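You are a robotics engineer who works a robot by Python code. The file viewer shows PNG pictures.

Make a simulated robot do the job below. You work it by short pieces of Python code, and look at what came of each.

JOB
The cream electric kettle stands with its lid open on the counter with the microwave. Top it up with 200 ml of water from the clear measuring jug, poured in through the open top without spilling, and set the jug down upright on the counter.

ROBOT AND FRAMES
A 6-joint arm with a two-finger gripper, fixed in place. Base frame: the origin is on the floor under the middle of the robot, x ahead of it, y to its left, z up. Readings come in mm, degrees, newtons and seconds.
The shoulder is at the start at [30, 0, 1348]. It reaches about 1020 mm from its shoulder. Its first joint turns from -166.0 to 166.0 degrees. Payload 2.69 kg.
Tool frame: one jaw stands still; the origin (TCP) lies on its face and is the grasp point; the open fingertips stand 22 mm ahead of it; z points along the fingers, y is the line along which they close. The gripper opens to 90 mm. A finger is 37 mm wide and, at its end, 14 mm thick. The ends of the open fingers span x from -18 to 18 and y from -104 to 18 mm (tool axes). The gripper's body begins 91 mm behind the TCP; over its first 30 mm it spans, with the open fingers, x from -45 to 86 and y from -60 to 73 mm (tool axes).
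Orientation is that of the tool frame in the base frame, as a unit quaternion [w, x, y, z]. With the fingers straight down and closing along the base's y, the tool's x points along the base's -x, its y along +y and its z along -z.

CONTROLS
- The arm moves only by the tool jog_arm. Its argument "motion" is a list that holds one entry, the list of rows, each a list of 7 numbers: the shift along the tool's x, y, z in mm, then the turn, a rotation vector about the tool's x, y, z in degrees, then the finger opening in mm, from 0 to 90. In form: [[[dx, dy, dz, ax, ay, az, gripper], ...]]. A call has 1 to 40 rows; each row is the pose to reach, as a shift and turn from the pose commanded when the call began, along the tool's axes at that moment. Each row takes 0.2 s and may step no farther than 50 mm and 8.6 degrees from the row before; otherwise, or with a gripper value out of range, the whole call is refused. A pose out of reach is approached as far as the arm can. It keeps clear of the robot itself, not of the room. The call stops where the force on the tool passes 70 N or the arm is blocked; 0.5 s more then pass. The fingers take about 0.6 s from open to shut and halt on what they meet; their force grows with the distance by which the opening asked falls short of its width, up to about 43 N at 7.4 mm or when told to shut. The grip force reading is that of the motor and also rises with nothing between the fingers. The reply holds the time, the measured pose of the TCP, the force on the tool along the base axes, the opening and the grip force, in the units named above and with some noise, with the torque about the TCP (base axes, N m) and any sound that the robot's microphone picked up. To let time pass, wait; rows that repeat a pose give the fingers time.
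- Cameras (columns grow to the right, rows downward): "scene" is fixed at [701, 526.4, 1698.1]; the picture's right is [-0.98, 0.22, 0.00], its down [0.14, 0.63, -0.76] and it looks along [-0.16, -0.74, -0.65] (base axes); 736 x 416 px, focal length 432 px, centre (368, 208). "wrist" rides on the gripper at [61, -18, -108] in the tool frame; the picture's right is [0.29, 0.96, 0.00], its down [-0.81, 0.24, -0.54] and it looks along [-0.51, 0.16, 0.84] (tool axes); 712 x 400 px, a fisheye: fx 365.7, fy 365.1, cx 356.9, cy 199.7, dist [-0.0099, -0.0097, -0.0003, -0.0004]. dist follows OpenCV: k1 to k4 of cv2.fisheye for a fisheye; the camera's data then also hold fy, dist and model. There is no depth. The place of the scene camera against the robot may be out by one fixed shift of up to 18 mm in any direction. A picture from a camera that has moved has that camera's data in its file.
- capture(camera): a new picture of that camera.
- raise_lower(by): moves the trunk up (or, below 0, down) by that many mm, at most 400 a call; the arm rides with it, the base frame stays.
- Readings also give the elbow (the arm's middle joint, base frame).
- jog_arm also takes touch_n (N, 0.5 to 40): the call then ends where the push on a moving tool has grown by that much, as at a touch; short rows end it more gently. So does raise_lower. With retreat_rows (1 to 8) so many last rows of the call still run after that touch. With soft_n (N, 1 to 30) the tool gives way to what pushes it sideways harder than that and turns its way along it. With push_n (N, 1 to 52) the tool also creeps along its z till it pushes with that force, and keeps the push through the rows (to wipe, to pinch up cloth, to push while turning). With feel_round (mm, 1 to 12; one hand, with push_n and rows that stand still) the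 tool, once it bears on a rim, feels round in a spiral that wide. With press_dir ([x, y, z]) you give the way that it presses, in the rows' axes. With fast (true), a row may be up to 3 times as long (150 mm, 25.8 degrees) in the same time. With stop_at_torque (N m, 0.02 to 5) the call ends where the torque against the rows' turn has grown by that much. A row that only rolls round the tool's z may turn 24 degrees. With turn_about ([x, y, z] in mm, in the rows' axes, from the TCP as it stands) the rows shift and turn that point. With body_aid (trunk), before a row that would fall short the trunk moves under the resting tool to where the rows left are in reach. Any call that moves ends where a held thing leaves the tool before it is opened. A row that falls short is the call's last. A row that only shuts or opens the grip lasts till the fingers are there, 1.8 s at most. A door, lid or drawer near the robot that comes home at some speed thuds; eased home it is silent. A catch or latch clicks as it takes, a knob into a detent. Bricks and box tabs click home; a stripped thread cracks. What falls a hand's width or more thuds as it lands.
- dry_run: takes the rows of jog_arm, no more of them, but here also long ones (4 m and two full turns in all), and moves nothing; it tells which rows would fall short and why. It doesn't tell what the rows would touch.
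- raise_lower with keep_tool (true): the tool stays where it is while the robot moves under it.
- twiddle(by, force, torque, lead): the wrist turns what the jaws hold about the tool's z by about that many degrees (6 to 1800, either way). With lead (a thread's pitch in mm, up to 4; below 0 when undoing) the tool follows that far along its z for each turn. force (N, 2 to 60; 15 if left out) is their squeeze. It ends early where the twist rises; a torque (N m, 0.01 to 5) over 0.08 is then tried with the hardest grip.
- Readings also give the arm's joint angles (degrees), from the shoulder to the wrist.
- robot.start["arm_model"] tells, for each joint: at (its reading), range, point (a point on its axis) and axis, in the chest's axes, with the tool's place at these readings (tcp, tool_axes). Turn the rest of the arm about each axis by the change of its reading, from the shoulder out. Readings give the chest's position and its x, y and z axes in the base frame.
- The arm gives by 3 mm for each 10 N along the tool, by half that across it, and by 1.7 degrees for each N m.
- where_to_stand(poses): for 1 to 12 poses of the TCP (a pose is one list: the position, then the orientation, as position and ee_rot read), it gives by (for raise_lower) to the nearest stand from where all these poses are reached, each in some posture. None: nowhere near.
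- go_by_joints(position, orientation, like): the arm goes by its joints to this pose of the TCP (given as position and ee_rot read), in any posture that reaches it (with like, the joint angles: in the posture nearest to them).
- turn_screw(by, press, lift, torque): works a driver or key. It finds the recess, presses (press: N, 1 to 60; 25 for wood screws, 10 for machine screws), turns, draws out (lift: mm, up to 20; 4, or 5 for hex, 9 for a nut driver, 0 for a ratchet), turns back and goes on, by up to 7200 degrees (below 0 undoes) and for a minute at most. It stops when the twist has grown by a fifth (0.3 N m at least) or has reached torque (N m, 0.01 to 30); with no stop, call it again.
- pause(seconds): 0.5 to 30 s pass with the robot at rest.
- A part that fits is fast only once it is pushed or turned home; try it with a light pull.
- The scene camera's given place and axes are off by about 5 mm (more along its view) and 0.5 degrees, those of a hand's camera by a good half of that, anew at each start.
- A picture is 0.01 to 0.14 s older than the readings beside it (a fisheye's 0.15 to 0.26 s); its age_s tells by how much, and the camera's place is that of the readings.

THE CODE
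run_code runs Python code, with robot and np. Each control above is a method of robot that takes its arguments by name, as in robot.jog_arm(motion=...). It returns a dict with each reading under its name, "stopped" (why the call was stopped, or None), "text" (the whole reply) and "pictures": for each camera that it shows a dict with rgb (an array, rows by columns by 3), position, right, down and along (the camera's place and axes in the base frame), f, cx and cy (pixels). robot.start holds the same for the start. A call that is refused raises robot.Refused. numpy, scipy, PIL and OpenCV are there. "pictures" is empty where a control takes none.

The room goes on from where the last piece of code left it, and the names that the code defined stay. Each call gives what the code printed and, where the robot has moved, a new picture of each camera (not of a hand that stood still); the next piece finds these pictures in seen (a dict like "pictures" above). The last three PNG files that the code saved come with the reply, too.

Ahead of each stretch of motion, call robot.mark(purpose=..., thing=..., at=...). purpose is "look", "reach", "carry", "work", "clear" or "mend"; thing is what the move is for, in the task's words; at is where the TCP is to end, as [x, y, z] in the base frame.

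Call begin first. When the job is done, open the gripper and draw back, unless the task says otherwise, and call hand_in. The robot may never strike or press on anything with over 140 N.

Request:
begin()

```text
The code runs in /workdir/runs/start0.
time_s: 0.0
position: [371.0, -236.3, 1340.5]
ee_rot: [0.0, -0.001, 1.0, 0.0]
wrist_force: [-0.5, -0.5, 0.2]
wrist_torque: [-0.01, 0.0, -0.02]
opening: 90.1
grip_force: 0.1
joint angles: [34.6, 5.1, 0.0, 117.5, 0.0, 57.3, -34.7]
elbow: [87.5, -43.9, 1748.1]
trunk travel left (down, up): [-417.0, 123.0]
chest position: [2.0, -2.0, 1346.7]
chest axes: [[1.0, 0.0, -0.0018], [0.0, 1.0, 0.001], [0.0018, -0.001, 1.0]]
at 0 s; pictures: scene, wrist
```

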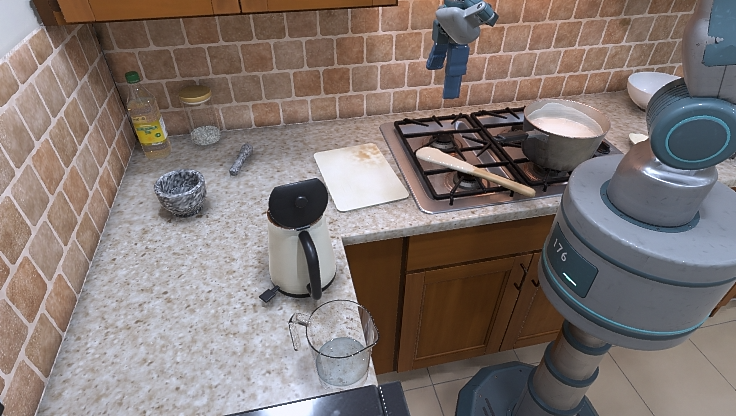

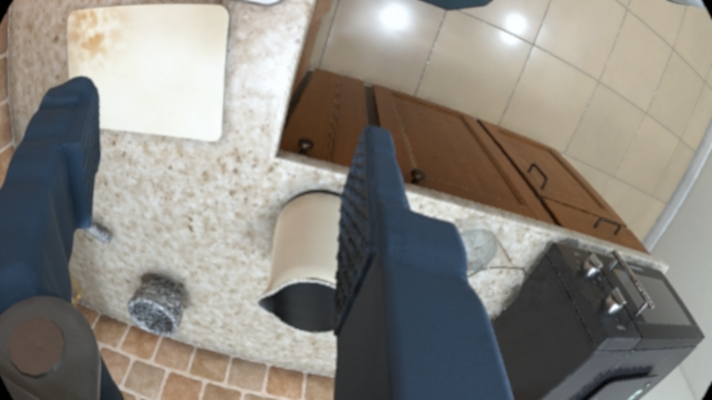

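```python
from PIL import Image
import json
s=robot.start
for k,v in s.items():
    if k!='pictures': print(k, v)
for c,p in s['pictures'].items():
    print(c,{k:v for k,v in p.items() if k!='rgb'})
def crop(p,box,sc,name):
    im=Image.fromarray(p['rgb'] if isinstance(p,dict) else p).crop(box); im=im.resize((int(im.width*sc),int(im.height*sc)),Image.LANCZOS); im.save(name)
P0=s['pictures']
crop(P0['scene'],(270,285,400,400),8,'a.png')
crop(P0['scene'],(240,165,360,315),7,'b.png')
crop(P0['wrist'],(240,170,560,350),4,'c.png')
```

```text
stopped None
text time_s: 0.0
position: [371.0, -236.3, 1340.5]
ee_rot: [0.0, -0.001, 1.0, 0.0]
wrist_force: [-0.5, -0.5, 0.2]
wrist_torque: [-0.01, 0.0, -0.02]
opening: 90.1
grip_force: 0.1
joint angles: [34.6, 5.1, 0.0, 117.5, 0.0, 57.3, -34.7]
elbow: [87.5, -43.9, 1748.1]
trunk travel left (down, up): [-417.0, 123.0]
chest position: [2.0, -2.0, 1346.7]
chest axes: [[1.0, 0.0, -0.0018], [0.0, 1.0, 0.001], [0.0018, -0.001, 1.0]]
time_s 0.0
position [371.0, -236.3, 1340.5]
ee_rot [0.0, -0.001, 1.0, 0.0]
wrist_force [-0.5, -0.5, 0.2]
wrist_torque [-0.01, 0.0, -0.02]
opening 90.1
grip_force 0.1
joint angles [34.6, 5.1, 0.0, 117.5, 0.0, 57.3, -34.7]
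elbow [87.5, -43.9, 1748.1]
trunk travel left (down, up) [-417.0, 123.0]
chest position [2.0, -2.0, 1346.7]
chest axes [[1.0, 0.0, -0.0018], [0.0, 1.0, 0.001], [0.0018, -0.001, 1.0]]
arm_model {'at': [34.64, 5.1, 0.0, 117.51, 0.04, 57.33, -34.69], 'range': [[-164.0, 164.0], [-84.0, 118.0], [0.0, 0.0], [2.0, 147.0], [-164.0, 164.0], [-115.0, 115.0], [-172.0, 172.0]], 'point': [[27.9, 1.2, -172.4], [27.6, 1.3, 0.7], [36.3, -4.7, 121.9], [89.0, -41.2, 401.4], [189.6, -110.7, 370.4], [366.3, -232.7, 233.6], [366.5, -232.8, 163.6]], 'axis': [[0.0018, -0.001, -1.0], [0.5684, 0.8227, 0.0002], [0.0, 0.0, 0.0], [0.5684, 0.8227, 0.0002], [0.694, -0.4794, -0.5371], [0.5687, 0.8225, 0.0007], [0.003, -0.0012, -1.0]], 'slides': [False, False, False, False, False, False, False], 'tcp': [367.0, -233.0, -4.4], 'tool_axes': [[-1.0, -0.0005, -0.003], [-0.0005, 1.0, -0.0012], [0.003, -0.0012, -1.0]]}
scene {'position': array([ 701. ,  526.4, 1698.1]), 'right': array([-0.9765,  0.2154,  0.    ]), 'down': array([ 0.1393,  0.6314, -0.7628]), 'along': array([-0.1643, -0.7449, -0.6466]), 'f': 431.9, 'cx': 368.0, 'cy': 208.0, 'age_s': 0.048}
wrist {'position': array([ 310.6, -252.9, 1450. ]), 'right': array([-2.896e-01,  9.572e-01,  6.000e-04]), 'down': array([0.8089, 0.2444, 0.5348]), 'along': array([ 0.5118,  0.1554, -0.845 ]), 'f': 365.7, 'cx': 356.9, 'cy': 199.7, 'fy': 365.1, 'dist': array([-0.0099, -0.0097, -0.0003, -0.0004]), 'model': 'fisheye', 'age_s': 0.194}
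at 0 s; pictures: a.png, b.png, c.png
```

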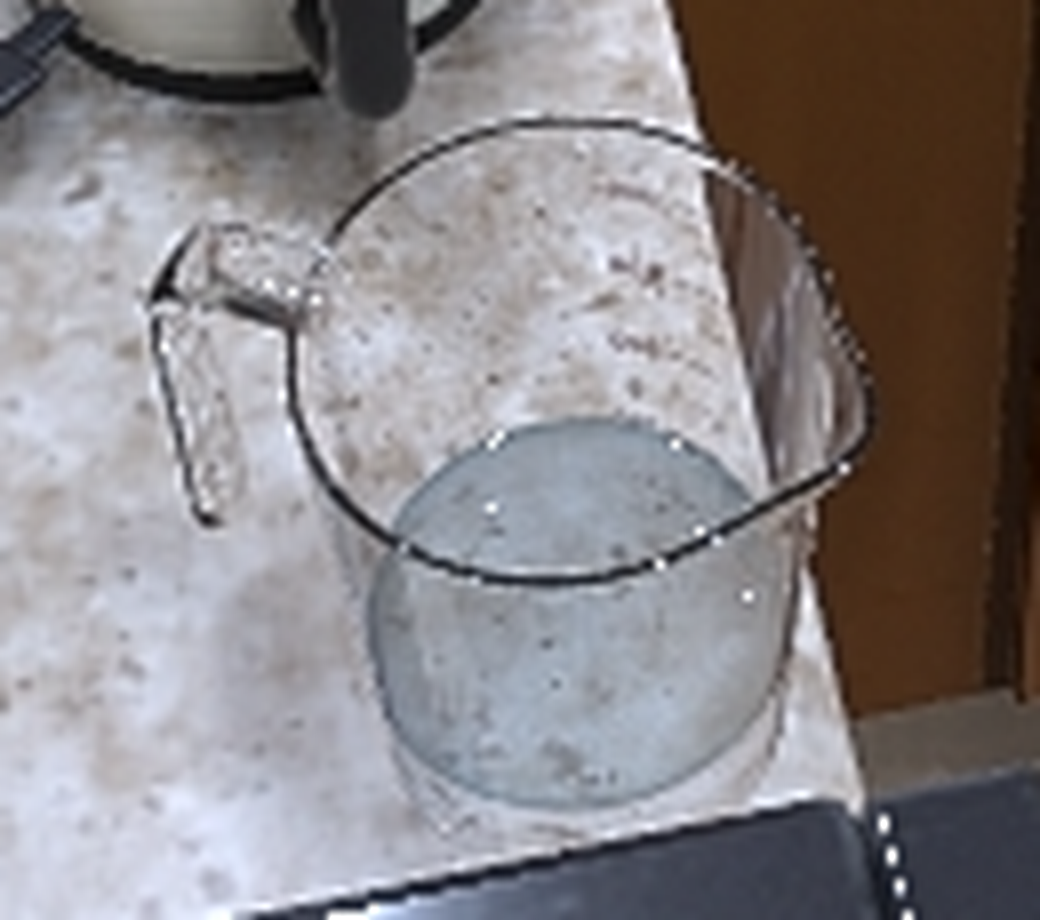

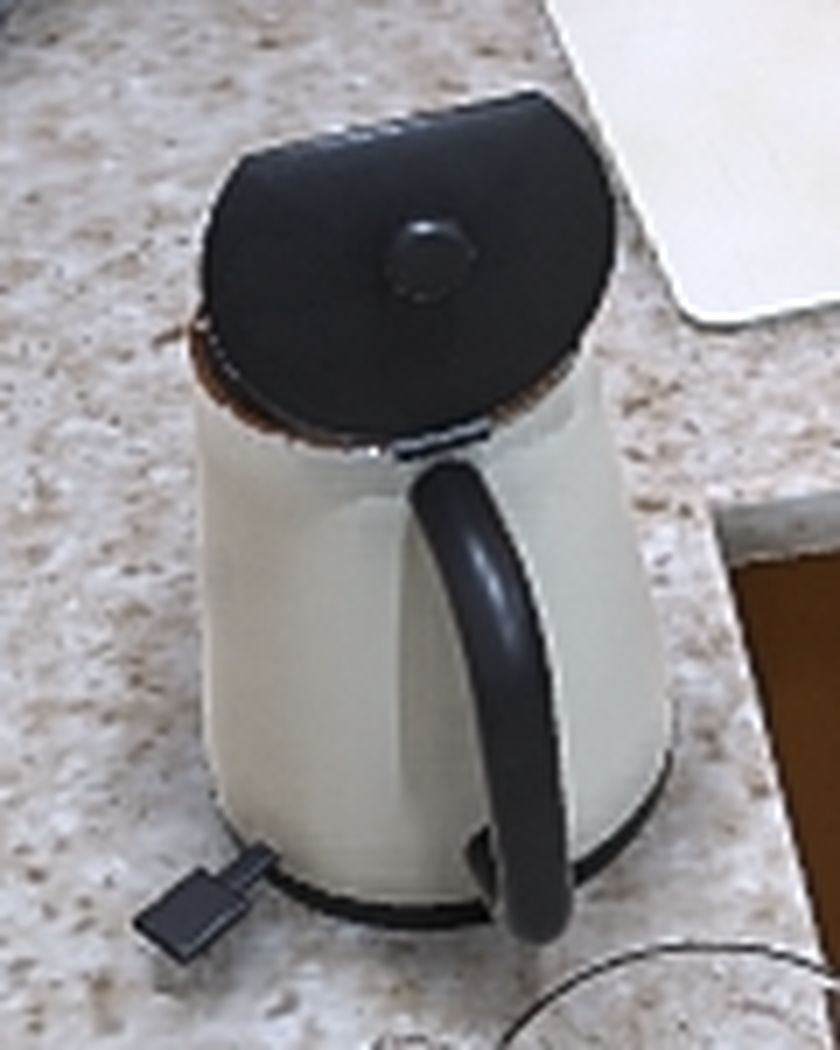

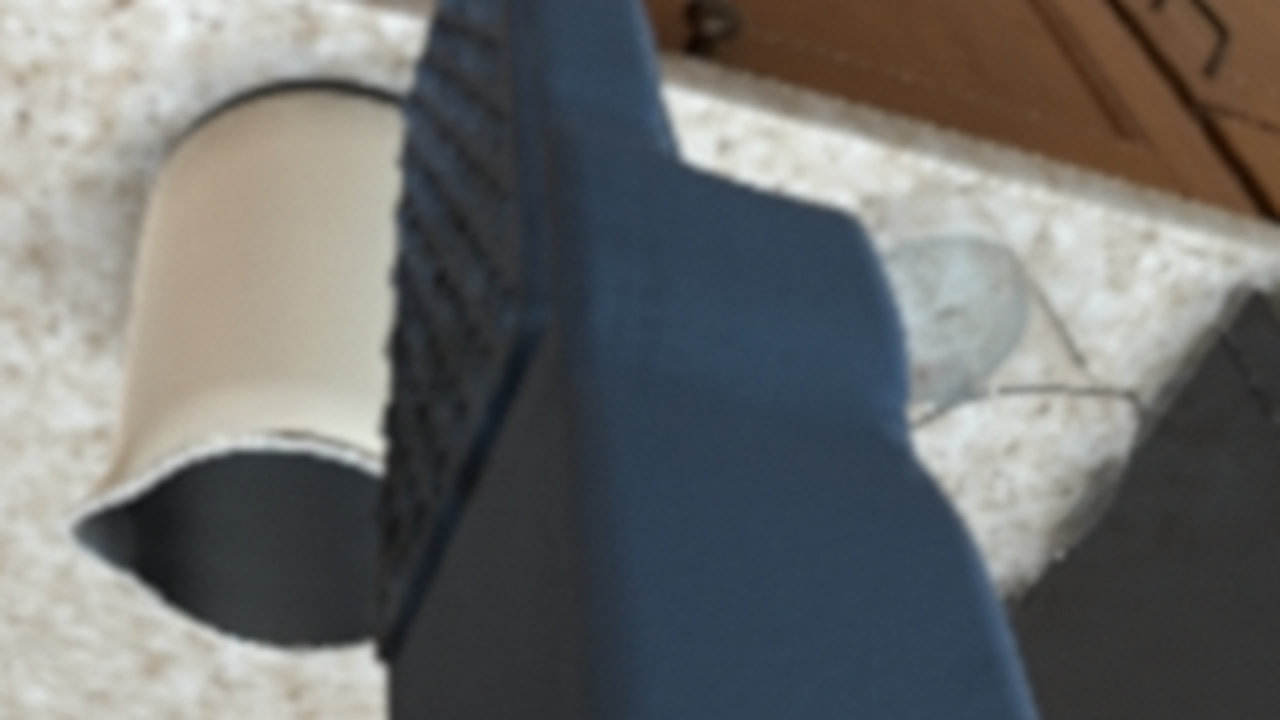

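```python
import cv2
from scipy.spatial.transform import Rotation as Rot
from scipy.optimize import least_squares
def camR(p):
    M=np.array([p['right'],p['down'],p['along']],float).T
    u,_,vt=np.linalg.svd(M); return u@vt
def ray(p,u,v):
    if p.get('model')=='fisheye':
        x=(u-p['cx'])/p['f']; y=(v-p['cy'])/p['fy']; td=np.hypot(x,y); t=td; k=p['dist']
        for _ in range(20): t=td/(1+k[0]*t**2+k[1]*t**4+k[2]*t**6+k[3]*t**8)
        d=np.array([x/td*np.sin(t),y/td*np.sin(t),np.cos(t)])
    else:
        d=np.array([(u-p['cx'])/p['f'],(v-p['cy'])/p['f'],1.]); d/=np.linalg.norm(d)
    return np.array(p['position'],float),camR(p)@d
def proj(p,X):
    X=np.atleast_2d(X); c=(X-np.array(p['position']))@camR(p)
    if p.get('model')=='fisheye':
        r=np.hypot(c[:,0],c[:,1])+1e-9; t=np.arctan2(r,c[:,2]); k=p['dist']
        td=t*(1+k[0]*t**2+k[1]*t**4+k[2]*t**6+k[3]*t**8)
        return np.c_[p['cx']+p['f']*td*c[:,0]/r,p['cy']+p['fy']*td*c[:,1]/r]
    return np.c_[p['cx']+p['f']*c[:,0]/c[:,2],p['cy']+p['f']*c[:,1]/c[:,2]]
def onz(p,u,v,z):
    o,d=ray(p,u,v); return o+d*(z-o[2])/d[2]
def tri(*obs):
    A=np.zeros((3,3));b=np.zeros(3);rs=[]
    for p,u,v in obs:
        o,d=ray(p,u,v);M=np.eye(3)-np.outer(d,d);A+=M;b+=M@o;rs.append((o,M))
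    X=np.linalg.solve(A,b); return X.round(1),[round(np.linalg.norm(M@(X-o)),1) for o,M in rs]
def avg(cam,n=8):
    ps=[robot.capture(camera=cam)['pictures'][cam] for _ in range(n)]
    p=dict(ps[-1]); p['rgb']=np.mean([q['rgb'].astype(float) for q in ps],0).round().astype(np.uint8)
    for k in ['position','right','down','along']: p[k]=np.mean([q[k] for q in ps],0)
    return p
np.set_printoptions(suppress=True,precision=3,linewidth=160)
S0=avg('scene',6); W0=avg('wrist',6)
crop(S0,(0,0,736,416),2,'a.png'); crop(W0,(0,0,712,400),2,'b.png')
print('counter corner',tri((S0,342,238),(W0,277,155)))
print('board',tri((S0,339,212),(W0,221,141)),tri((S0,411,197),(W0,229,4)),tri((S0,376,142),(W0,67,10)))
```

```text
counter corner (array([ 595.1, -303.5,  891.4]), [np.float64(6.8), np.float64(6.8)])
board (array([ 587.7, -401.2,  902. ]), [np.float64(8.9), np.float64(8.9)]) (array([ 363.1, -435. ,  887.3]), [np.float64(6.7), np.float64(6.7)]) (array([ 397.7, -759.8,  896.3]), [np.float64(13.1), np.float64(13.1)])
at 0 s; pictures: a.png, b.png
```

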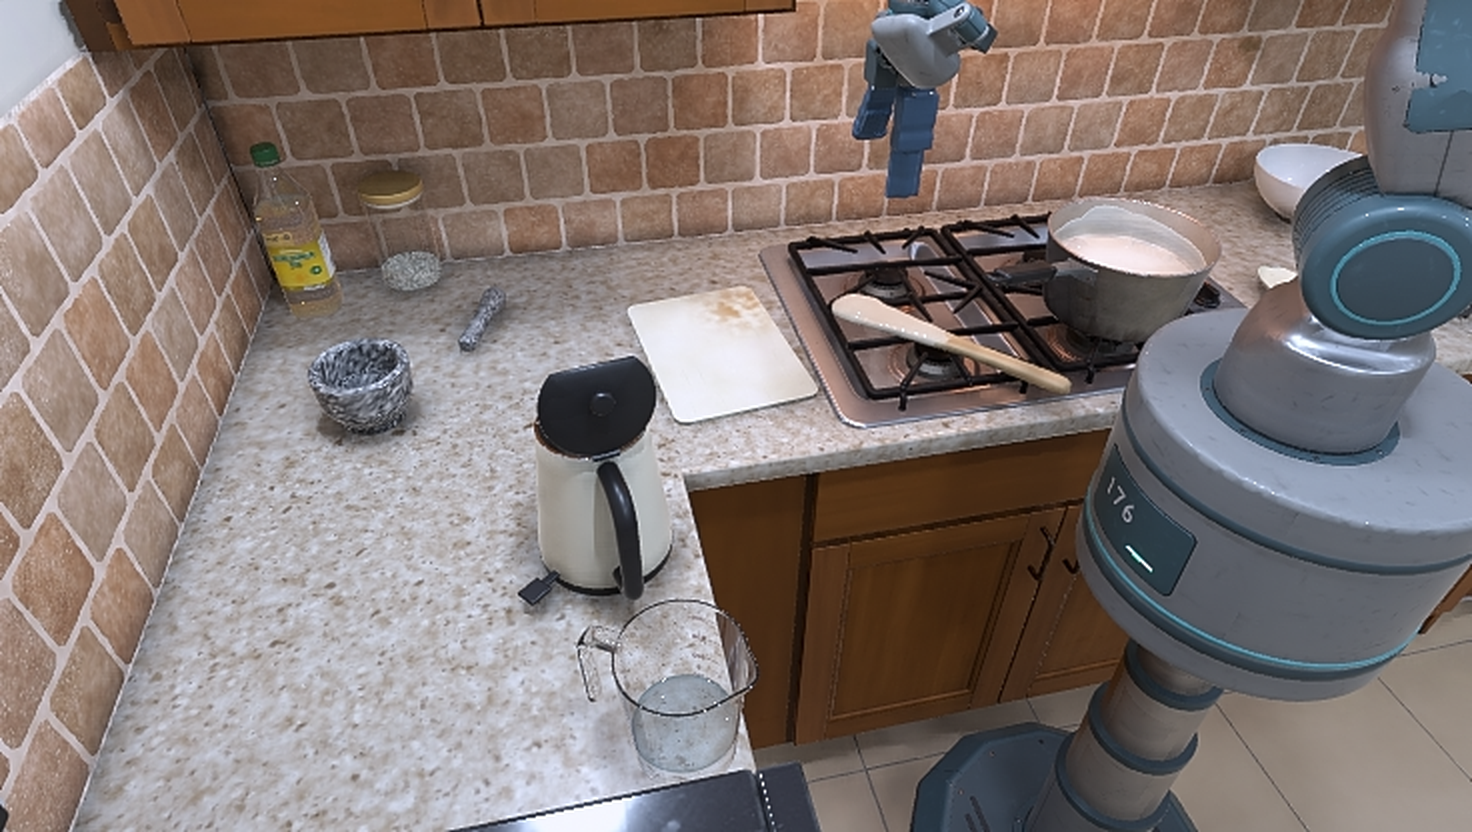

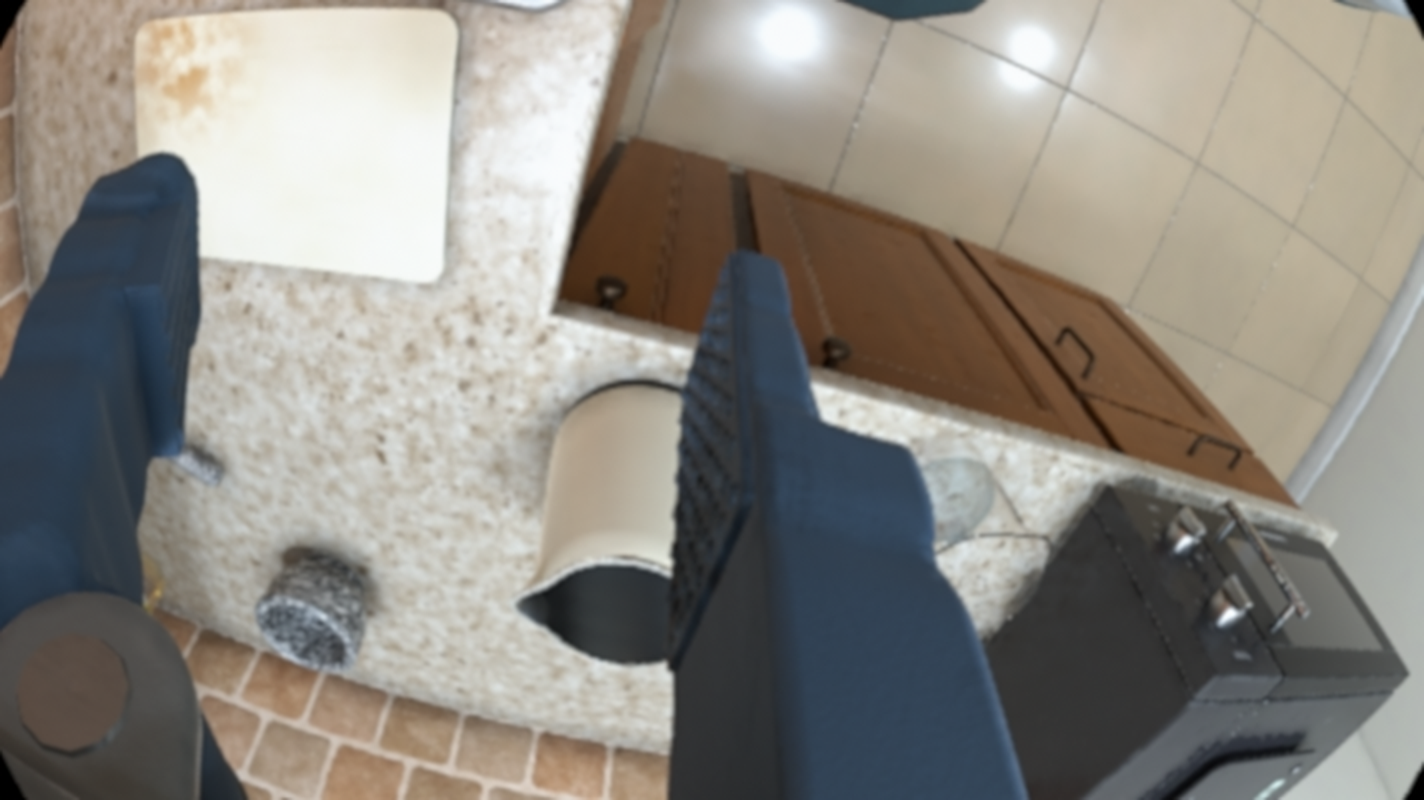

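```python
from PIL import ImageDraw
def q2R(q): return Rot.from_quat([q[1],q[2],q[3],q[0]]).as_matrix()
def R2q(R): q=Rot.from_matrix(R).as_quat(); return [float(q[3]),float(q[0]),float(q[1]),float(q[2])]
def overlay(p,box,sc,name,lines=[],pts=[],grid=0,gain=None):
    a=p['rgb']
    im=Image.fromarray(a).crop(box)
    if gain is not None:
        b=np.array(im).astype(float); b=np.clip((b-gain[0])/(gain[1]-gain[0]),0,1)*255; im=Image.fromarray(b.astype(np.uint8))
    im=im.resize((int(im.width*sc),int(im.height*sc)),Image.BICUBIC)
    d=ImageDraw.Draw(im)
    T=lambda uv:[((u-box[0])*sc,(v-box[1])*sc) for u,v in uv]
    cols=['red','lime','blue','magenta','cyan','yellow']
    for i,L in enumerate(lines): d.line(T(proj(p,np.array(L))),fill=cols[i%6],width=1)
    for X in pts:
        (u,v),=T(proj(p,X)); d.ellipse([u-3,v-3,u+3,v+3],outline='red')
    if grid:
        for u in range((box[0]//grid+1)*grid,box[2],grid):
            d.line([((u-box[0])*sc,0),((u-box[0])*sc,8)],fill='red'); d.text(((u-box[0])*sc+2,8),str(u),fill='red')
        for v in range((box[1]//grid+1)*grid,box[3],grid):
            d.line([(0,(v-box[1])*sc),(8,(v-box[1])*sc)],fill='red'); d.text((10,(v-box[1])*sc-4),str(v),fill='red')
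    im.save(name)
p0=np.array(s['position']);R0=q2R(s['ee_rot'])
tip=np.array([[-18,0,22],[18,0,22],[18,14,22],[-18,14,22],[-18,0,22]])
tip2=tip+[0,-104,0]
overlay(S0,(410,0,510,110),9,'a.png',[tip@R0.T+p0,tip2@R0.T+p0],[p0],grid=10)
def ortho(p,z,x0,x1,y0,y1,res=1):
    xs=np.arange(x1,x0,-res);ys=np.arange(y1,y0,-res)
    X,Y=np.meshgrid(xs,ys,indexing='ij'); uv=proj(p,np.c_[X.ravel(),Y.ravel(),np.full(X.size,z)])-0.5
    return cv2.remap(p['rgb'],uv[:,0].reshape(X.shape).astype(np.float32),uv[:,1].reshape(X.shape).astype(np.float32),cv2.INTER_CUBIC)
Image.fromarray(ortho(S0,900,300,1300,-950,450)).save('b.png');Image.fromarray(ortho(W0,900,300,1300,-950,450)).save('c.png')
```

```text
at 0 s; pictures: a.png, b.png, c.png
```

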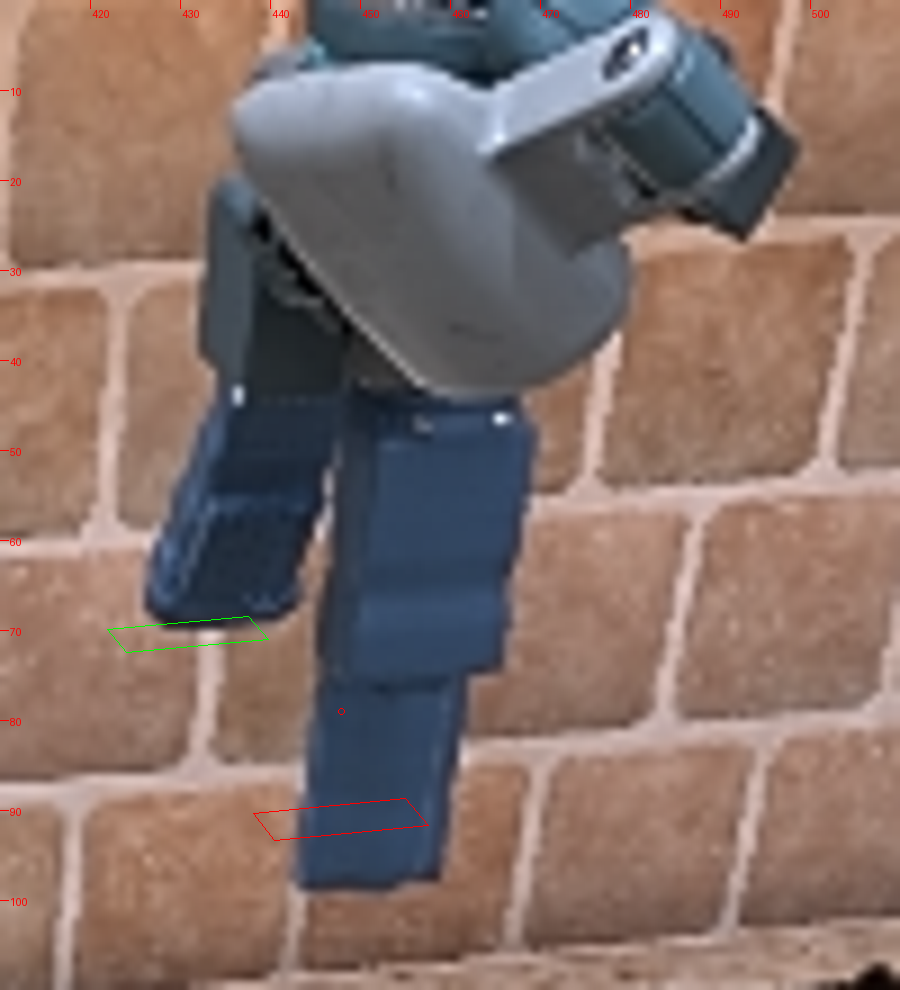

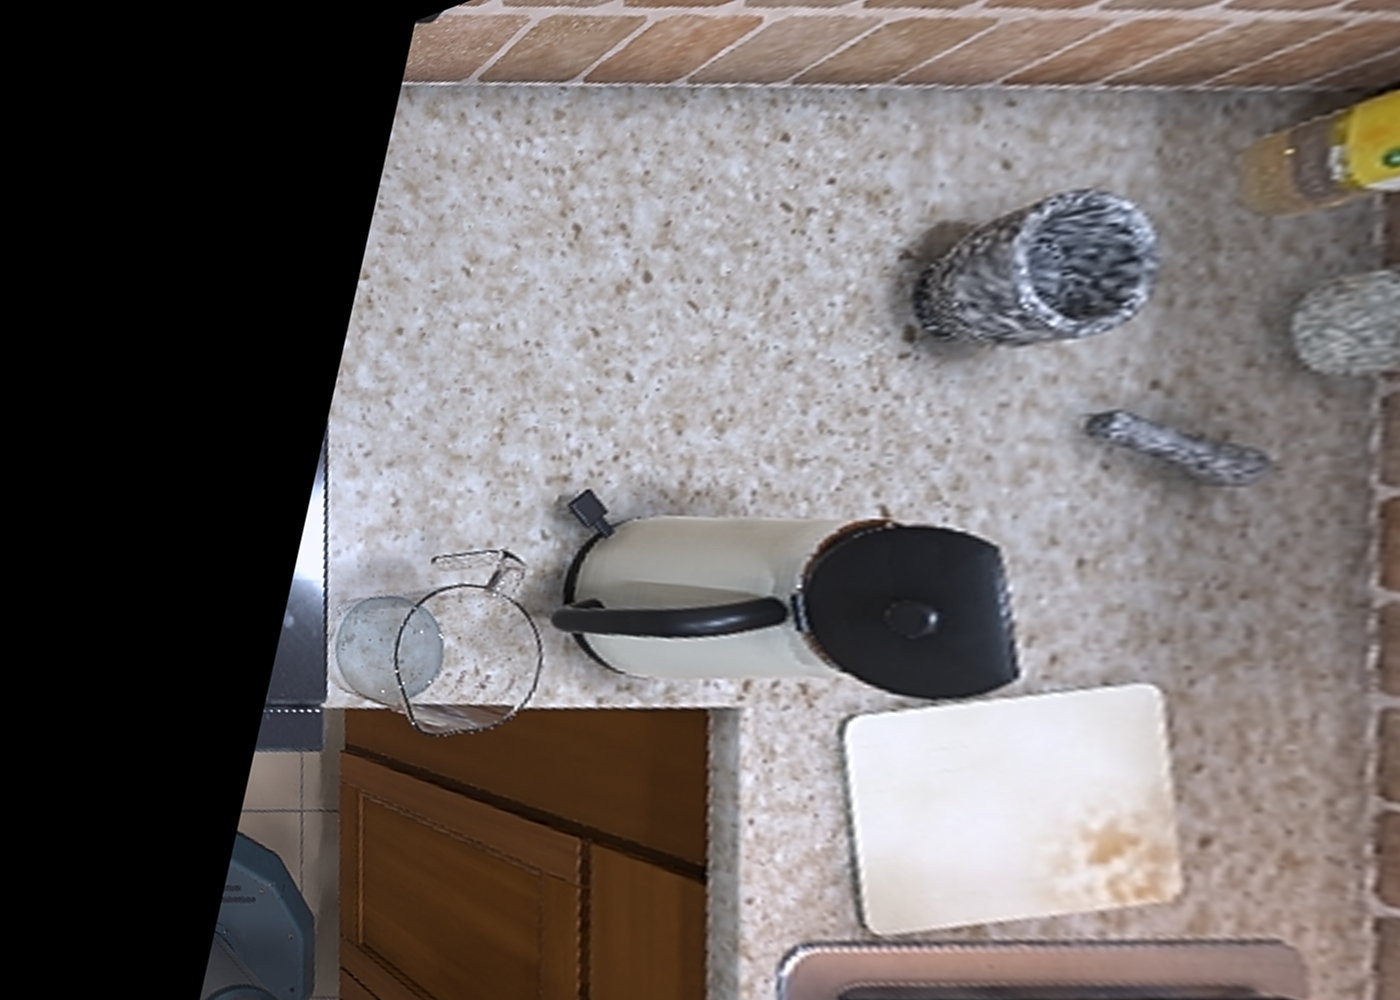

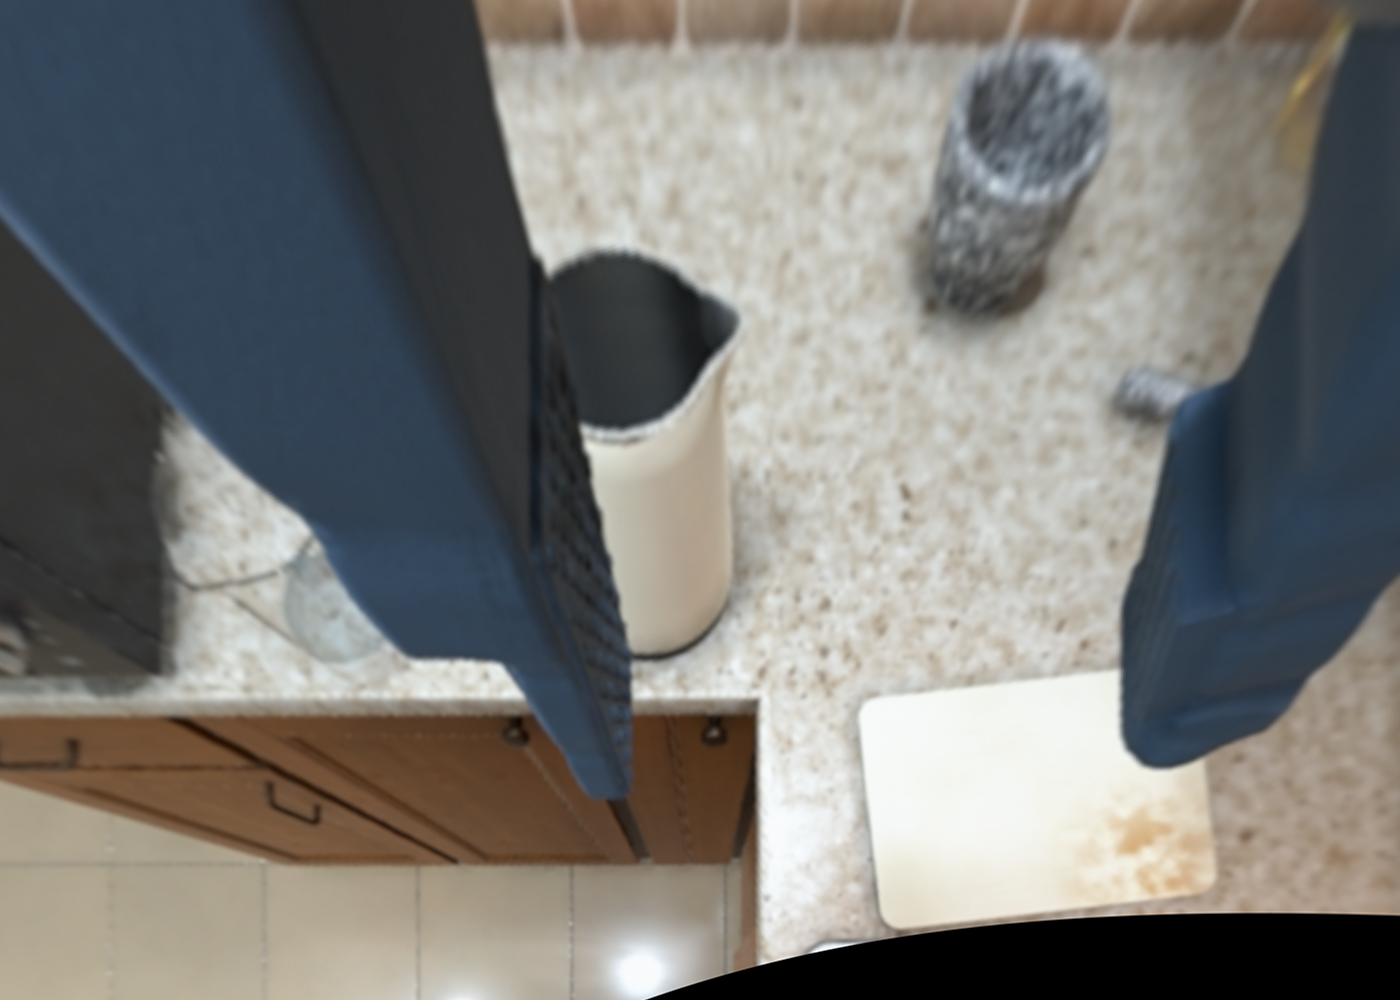

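```python
def bp(im,s1=2.5,s2=12):
    g=im.astype(np.float32)[...,2]*0.6+im.astype(np.float32)[...,1]*0.4
    return cv2.GaussianBlur(g,(0,0),s1)-cv2.GaussianBlur(g,(0,0),s2)
def match(pa,pb,z,h=35,sr=35,step=35,thr=0.6,box=(300,1300,-950,450),s1=2.5):
    x0,x1,y0,y1=box
    A=bp(ortho(pa,z,*box),s1);B=bp(ortho(pb,z,*box),s1);out=[]
    for r in range(h+sr,A.shape[0]-h-sr,step):
        for c in range(h+sr,A.shape[1]-h-sr,step):
            x=x1-r;y=y1-c
            if not ((600+h<x<1210-h and y>-900) or (x<1180 and -900<y<-310-h)): continue
            t=A[r-h:r+h+1,c-h:c+h+1]
            if t.std()<1.5 or t.std()>9: continue
            m=cv2.matchTemplate(B[r-h-sr:r+h+sr+1,c-h-sr:c+h+sr+1],t,cv2.TM_CCOEFF_NORMED)
            i,j=np.unravel_index(m.argmax(),m.shape)
            if m.max()<thr or i in(0,2*sr) or j in (0,2*sr): continue
            if B[r+i-sr-h:r+i-sr+h,c+j-sr-h:c+j-sr+h].std()>10: continue
            di=0.5*(m[i-1,j]-m[i+1,j])/(m[i-1,j]-2*m[i,j]+m[i+1,j]);dj=0.5*(m[i,j-1]-m[i,j+1])/(m[i,j-1]-2*m[i,j]+m[i,j+1])
            dx=-(i+di-sr);dy=-(j+dj-sr)
            out.append((proj(pa,[x,y,z])[0],proj(pb,[x+dx,y+dy,z])[0],x,y,dx,dy,m.max()))
    return out
Sx=dict(S0);Sx['position']=S0['position']+[4,-10,12]
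M0=match(Sx,W0,918)
print(len(M0))
for m in M0[::2]: print(np.array(m[2:]))
```

```text
45
[1160.    -215.       2.723   -3.597    0.883]
[1160.    -390.       4.456   -6.547    0.86 ]
[1160.    -705.       7.32   -14.874    0.863]
[1160.    -775.       7.166  -15.004    0.713]
[1125.    -285.       2.754   -5.027    0.867]
[1125.    -775.       7.783  -16.717    0.753]
[1090.    -320.       3.218   -5.755    0.815]
[1090.    -775.       6.91   -16.331    0.782]
[1055.    -740.       5.96   -16.682    0.823]
[ 985.    -740.       5.358  -16.024    0.604]
[ 915.    -495.       2.346  -11.435    0.836]
[ 880.    -320.       1.025   -7.996    0.928]
[ 880.    -600.       2.604  -14.106    0.918]
[ 845.    -530.       1.473  -13.123    0.951]
[ 810.    -635.       1.854  -15.136    0.71 ]
[ 565.    -600.       1.964   10.898    0.955]
[ 530.    -775.      -4.373  -24.016    0.6  ]
[ 530.    -845.      -3.398  -26.326    0.939]
[ 495.    -600.       0.998  -12.308    0.953]
[ 495.    -845.      -3.966  -26.879    0.945]
[ 460.    -600.       0.13   -13.043    0.986]
[ 460.    -845.      -5.207  -27.002    0.951]
[ 425.    -495.      -1.144   -7.321    0.974]
at 0 s; pictures: none, as the robot has not moved
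```

```python
def adj(p,dp,dr):
    q=dict(p);R=Rot.from_rotvec(np.radians(dr)).as_matrix()@camR(p)
    q['position']=np.array(p['position'])+dp;q['right'],q['down'],q['along']=R.T;return q
def adjw(p,dp,dr):
    R=camR(p);return adj(p,R@dp,R@dr)
M0=match(Sx,W0,918,h=28,sr=30,step=28,thr=0.75)
M0=[m for m in M0 if m[2]>640]
print(len(M0))
def res(x):
    S=adj(S0,x[0:3],x[3:6]);W=adjw(W0,x[6:9],x[9:12]);z=x[12];r=[]
    for m in M0: r+=list((proj(W,onz(S,*m[0],z))[0]-m[1])/0.4)
    r+=list((proj(W,onz(S,342,237.7,z))[0]-[276.5,157.5])/1.5)
    r+=list((proj(S,R0@[0,10,22]+p0)[0]-[451,98.5])/1.)
    r+=list(x[0:3]/10)+list(x[3:6]/0.35)+list(x[6:9]/2)+list(x[9:12]/0.25)
    return np.array(r)
f=least_squares(res,np.r_[np.zeros(12),915],loss='soft_l1');print(f.x,np.sqrt(np.diag(np.linalg.inv(f.jac.T@f.jac))),f.fun.std(),f.fun[-16:])
cal=f.x.copy()
CS=lambda p:adj(p,cal[0:3],cal[3:6]);CW=lambda p:adjw(p,cal[6:9],cal[9:12])
overlay(S0,(280,290,390,396),10,'a.png',grid=10)
overlay(W0,(440,210,560,310),9,'b.png',grid=10)
overlay(W0,(245,180,365,340),7,'c.png',grid=10)
```

```text
48
[  5.746   2.353   5.451  -0.671   0.313   0.212   0.626  -0.884   1.816   0.288  -0.002   0.059 908.391] [5.872 8.873 6.308 0.154 0.185 0.246 1.905 2.028 2.779 0.173 0.194 0.187 6.243] 0.3972491191015169 [ 0.335  0.733  0.04   1.133  0.575  0.235  0.545 -1.917  0.896  0.606  0.313 -0.442  0.908  1.152 -0.007  0.234]
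at 0 s; pictures: a.png, b.png, c.png
```

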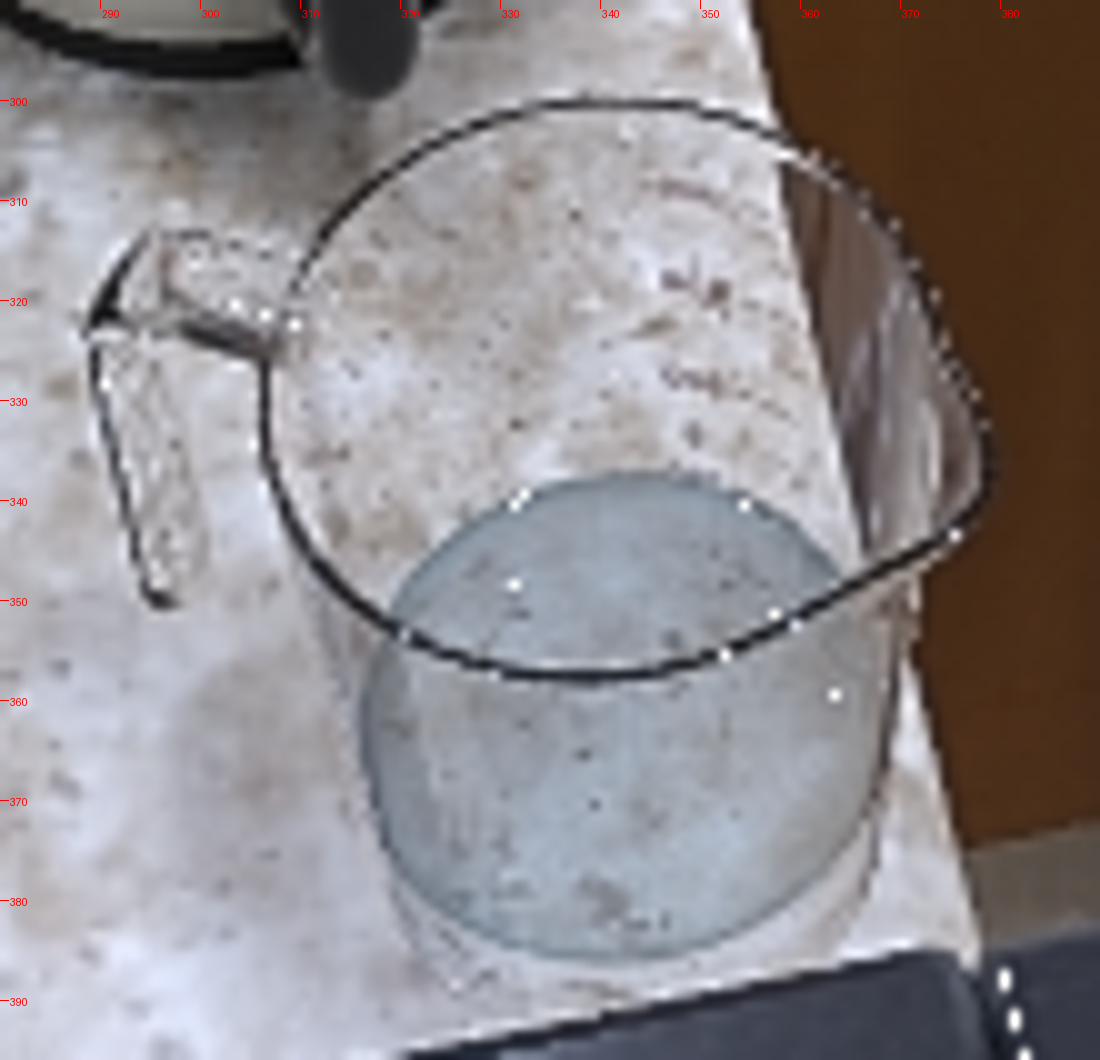

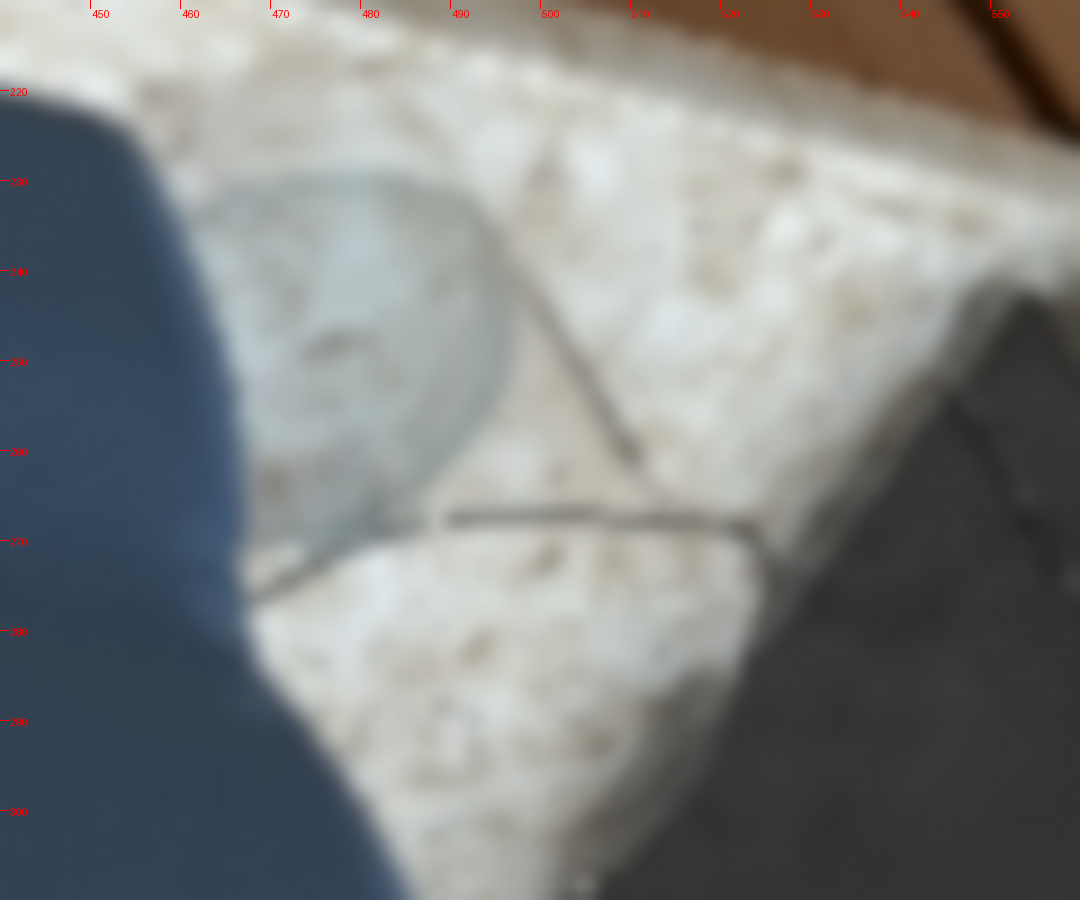

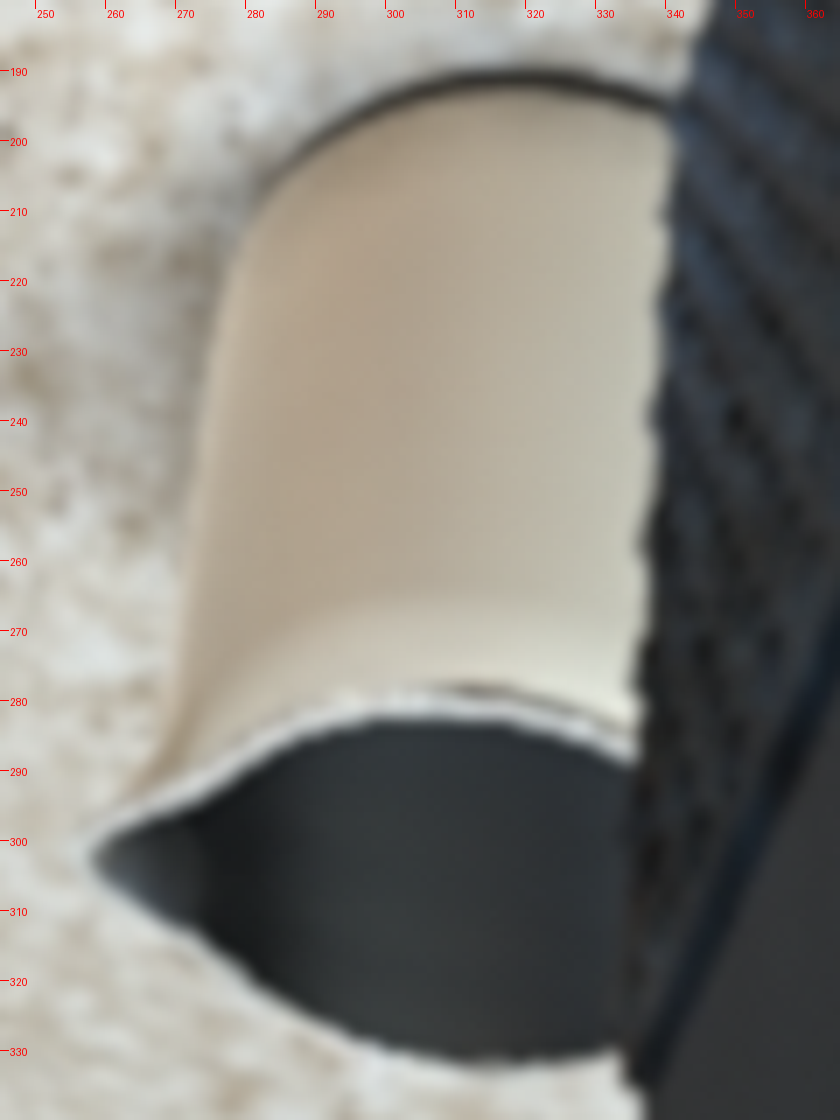

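```python
def px(pts,box,sc): return np.array(pts,float)/sc+np.array(box[:2])
def circ(c,r,n=90):
    t=np.linspace(0,2*np.pi,n); return np.c_[c[0]+r*np.cos(t),c[1]+r*np.sin(t),np.full(n,c[2])]
def fitcirc(obs,x0,z=None):
    def rs(x):
        zz=x[2] if z is None else z
        return [np.linalg.norm(onz(p,u,v,zz)[:2]-x[:2])-x[3] for p,P in obs for u,v in P]+[(x[2]-zz)]
    f=least_squares(rs,x0); return f.x,f.fun.std().round(2)
S=CS(S0);W=CW(W0);ZC=cal[12]
jrS=px([(268,400),(285,510),(345,595),(450,657),(580,678),(670,668),(300,275),(360,195),(470,125),(600,100),(720,118),(800,160)],(280,290),10)
jrW=px([(260,598),(320,565),(400,530),(460,519)],(440,210),9)
print('jug rim',fitcirc([(S,jrS),(W,jrW)],[660,80,1050,60]))
print('spout',tri((S,378,340.5),(W,523.5,268.8)))
wtS=px([(640,472),(560,482),(480,522),(420,580),(380,640),(720,488),(790,525),(840,572)],(280,290),10)
wtW=px([(513,320),(505,380),(470,445),(420,500),(350,550)],(440,210),9)
print('water top',fitcirc([(S,wtS),(W,wtW)],[660,80,950,50]))
wbS=px([(390,840),(440,905),(520,948),(620,962),(720,945),(800,900),(850,848)],(280,290),10)
wbW=px([(210,203),(270,178),(340,170),(410,178),(455,195)],(440,210),9)
print('water bot',fitcirc([(S,wbS),(W,wbW)],[660,80,920,50]))
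kbS=px([(270,885),(340,917),(420,928),(490,921),(580,882),(640,828),(672,760)],(240,165),7)
kbW=px([(275,170),(340,115),(420,82),(520,68),(620,83),(665,100)],(245,180),7)
print('kettle base',fitcirc([(S,kbS),(W,kbW)],[710,-200,910,80]),fitcirc([(S,kbS),(W,kbW)],[710,-200,910,80],ZC))
krS=px([(190,345),(205,390),(250,427),(320,447),(380,452),(520,418),(570,380)],(240,165),7)
krW=px([(330,700),(420,690),(520,697),(620,732),(400,1065),(490,1072),(600,1062)],(245,180),7)
print('kettle rim',fitcirc([(S,krS),(W,krW)],[710,-200,1100,60]))
print('mw corner',tri((S,376,385),(W,598,350)),tri((S,400,381),(W,640,349)), onz(W,553,241,ZC+10),onz(W,668,265,ZC))
```

```text
jug rim (array([ 657.412,   76.241, 1056.676,   59.31 ]), np.float64(0.66))
spout (array([ 596.7,  113.6, 1052.1]), [np.float64(0.5), np.float64(0.5)])
water top (array([657.001,  75.727, 955.233,  47.259]), np.float64(1.01))
water bot (array([655.945,  76.301, 948.673,  51.708]), np.float64(0.25))
kettle base (array([ 707.222, -200.804,  913.261,   79.836]), np.float64(0.23)) (array([ 707.212, -201.735,  908.391,   77.436]), np.float64(0.74))
kettle rim (array([ 705.352, -198.026, 1108.096,   60.318]), np.float64(1.18))
mw corner (array([ 635.6,  259.7, 1183.3]), [np.float64(1.0), np.float64(1.0)]) (array([ 598.1,  290.1, 1225.8]), [np.float64(17.4), np.float64(17.4)]) [607.529 263.652 918.391] [588.399 769.644 908.391]
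at 0 s; pictures: none, as the robot has not moved
```

```python
print('water all',fitcirc([(S,np.r_[wtS,wbS]),(W,np.r_[wtW,wbW])],[660,80,950,50]))
JC=np.array([657.2,76.1,0]);
def onplane(p,u,v,X0,n):
    o,d=ray(p,u,v);return o+d*((X0-o)@n)/(d@n)
for az in (-30,-33):
  hd=np.array([np.cos(np.radians(az)),np.sin(np.radians(az)),0]);hn=np.array([-hd[1],hd[0],0])
  for nm,pt,off in [('top far root',(300,250),-9),('top far end',(190,230),-9),('corner far',(150,232),-9),('near root low',(262,358),9),('near low',(180,328),9),('near top',(165,288),9),('corner near',(88,322),9),('bar end near outer',(148,603),9),('bar end near in',(180,607),9),('bar end far in',(208,545),-9)]:
    X=onplane(S,*px(pt,(280,290),10),JC+hn*off,hn);print(az,nm,round((X-JC)@hd,1),round(X[2],1))
KC=np.array([706,-199.5,0])
print('kettle spout',onz(W,257,302.5,1108),'hinge',onz(S,*px((395,455),(240,165),7),1112),onz(S,*px((492,432),(240,165),7),1112))
for az in (94,97,100):
  kd=np.array([np.cos(np.radians(az)),np.sin(np.radians(az)),0]);kn=np.array([-kd[1],kd[0],0])
for z in (1180,1200,1210,1220):
    a=onz(S,*px((245,157),(240,165),7),z);b=onz(S,*px((540,90),(240,165),7),z);print(z,a,b,np.linalg.norm(a-b))
am=s['arm_model'];IDX=[0,1,3,4,5,6]
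AP=np.array(am['point'])[IDX];AA=np.array(am['axis'])[IDX];AA/=np.linalg.norm(AA,axis=1)[:,None];A0=np.array(am['at'])[IDX];AR=np.array(am['range'])[IDX]
CH=np.array(s['chest position']);CR=np.array(s['chest axes']).T
def fk(q,dz=0,full=False):
    R=np.eye(3);t=np.zeros(3);pts=[]
    for i in range(6):
        pts.append(CR@(R@AP[i]+t)+CH+[0,0,dz])
        Ri=Rot.from_rotvec(AA[i]*np.radians(q[i]-A0[i])).as_matrix();t=t+R@(AP[i]-Ri@AP[i]);R=R@Ri
    p=CR@(R@np.array(am['tcp'])+t)+CH+[0,0,dz];Rt=CR@R@np.array(am['tool_axes']).T
    return (p,Rt,pts) if full else (p,Rt)
def ik(p,R,q0,dz=0,lim=True):
    def r(q):
        a,B=fk(q,dz);return np.r_[a-p,200*Rot.from_matrix(B@R.T).as_rotvec()]
    f=least_squares(r,np.clip(q0,AR[:,0]+.01,AR[:,1]-.01) if lim else q0,bounds=(AR[:,0],AR[:,1]) if lim else (-np.inf,np.inf));return f.x,np.linalg.norm(f.fun)
print(fk(A0))
F=np.array([robot.capture(camera='scene').get('wrist_force',[0,0,0]) for _ in range(10)]);print(F.mean(0),F.std(0))
print(robot.capture(camera='scene')['text'])
```

```text
water all (array([656.695,  76.367, 948.575,  51.56 ]), np.float64(1.44))
-30 top far root 61.6 1054.8
-30 top far end 83.7 1051.5
-30 corner far 92.2 1047.4
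-30 near root low 61.9 1046.1
-30 near low 77.7 1048.3
-30 near top 79.4 1059.4
-30 corner near 96.8 1041.9
-30 bar end near outer 95.2 951.5
-30 bar end near in 88.1 953.5
-30 bar end far in 91.1 946.8
-33 top far root 64.1 1049.7
-33 top far end 87.2 1044.6
-33 corner far 96.1 1039.7
-33 near root low 63.5 1040.8
-33 near low 80.1 1041.5
-33 near top 81.9 1052.6
-33 corner near 100.0 1033.4
-33 bar end near outer 98.4 941.9
-33 bar end near in 91.0 944.7
-33 bar end far in 94.9 938.0
kettle spout [ 720.806 -276.675 1108.   ] hinge [ 709.952 -132.499 1112.   ] [ 681.434 -136.557 1112.   ]
1180 [ 740.789 -193.028 1180.   ] [ 653.593 -208.346 1180.   ] 88.53111716833922
1200 [ 739.489 -165.455 1200.   ] [ 655.624 -180.189 1200.   ] 85.14917164115599
1210 [ 738.838 -151.669 1210.   ] [ 656.639 -166.11  1210.   ] 83.4581988775643
1220 [ 738.188 -137.883 1220.   ] [ 657.654 -152.031 1220.   ] 81.76722611397273
(array([ 368.992, -234.996, 1341.406]), array([[-1.   , -0.001,  0.001],
       [-0.   ,  1.   , -0.   ],
       [-0.001, -0.   , -1.   ]]))
[0. 0. 0.] [0. 0. 0.]
taken
at 0 s; pictures: none, as the robot has not moved
```

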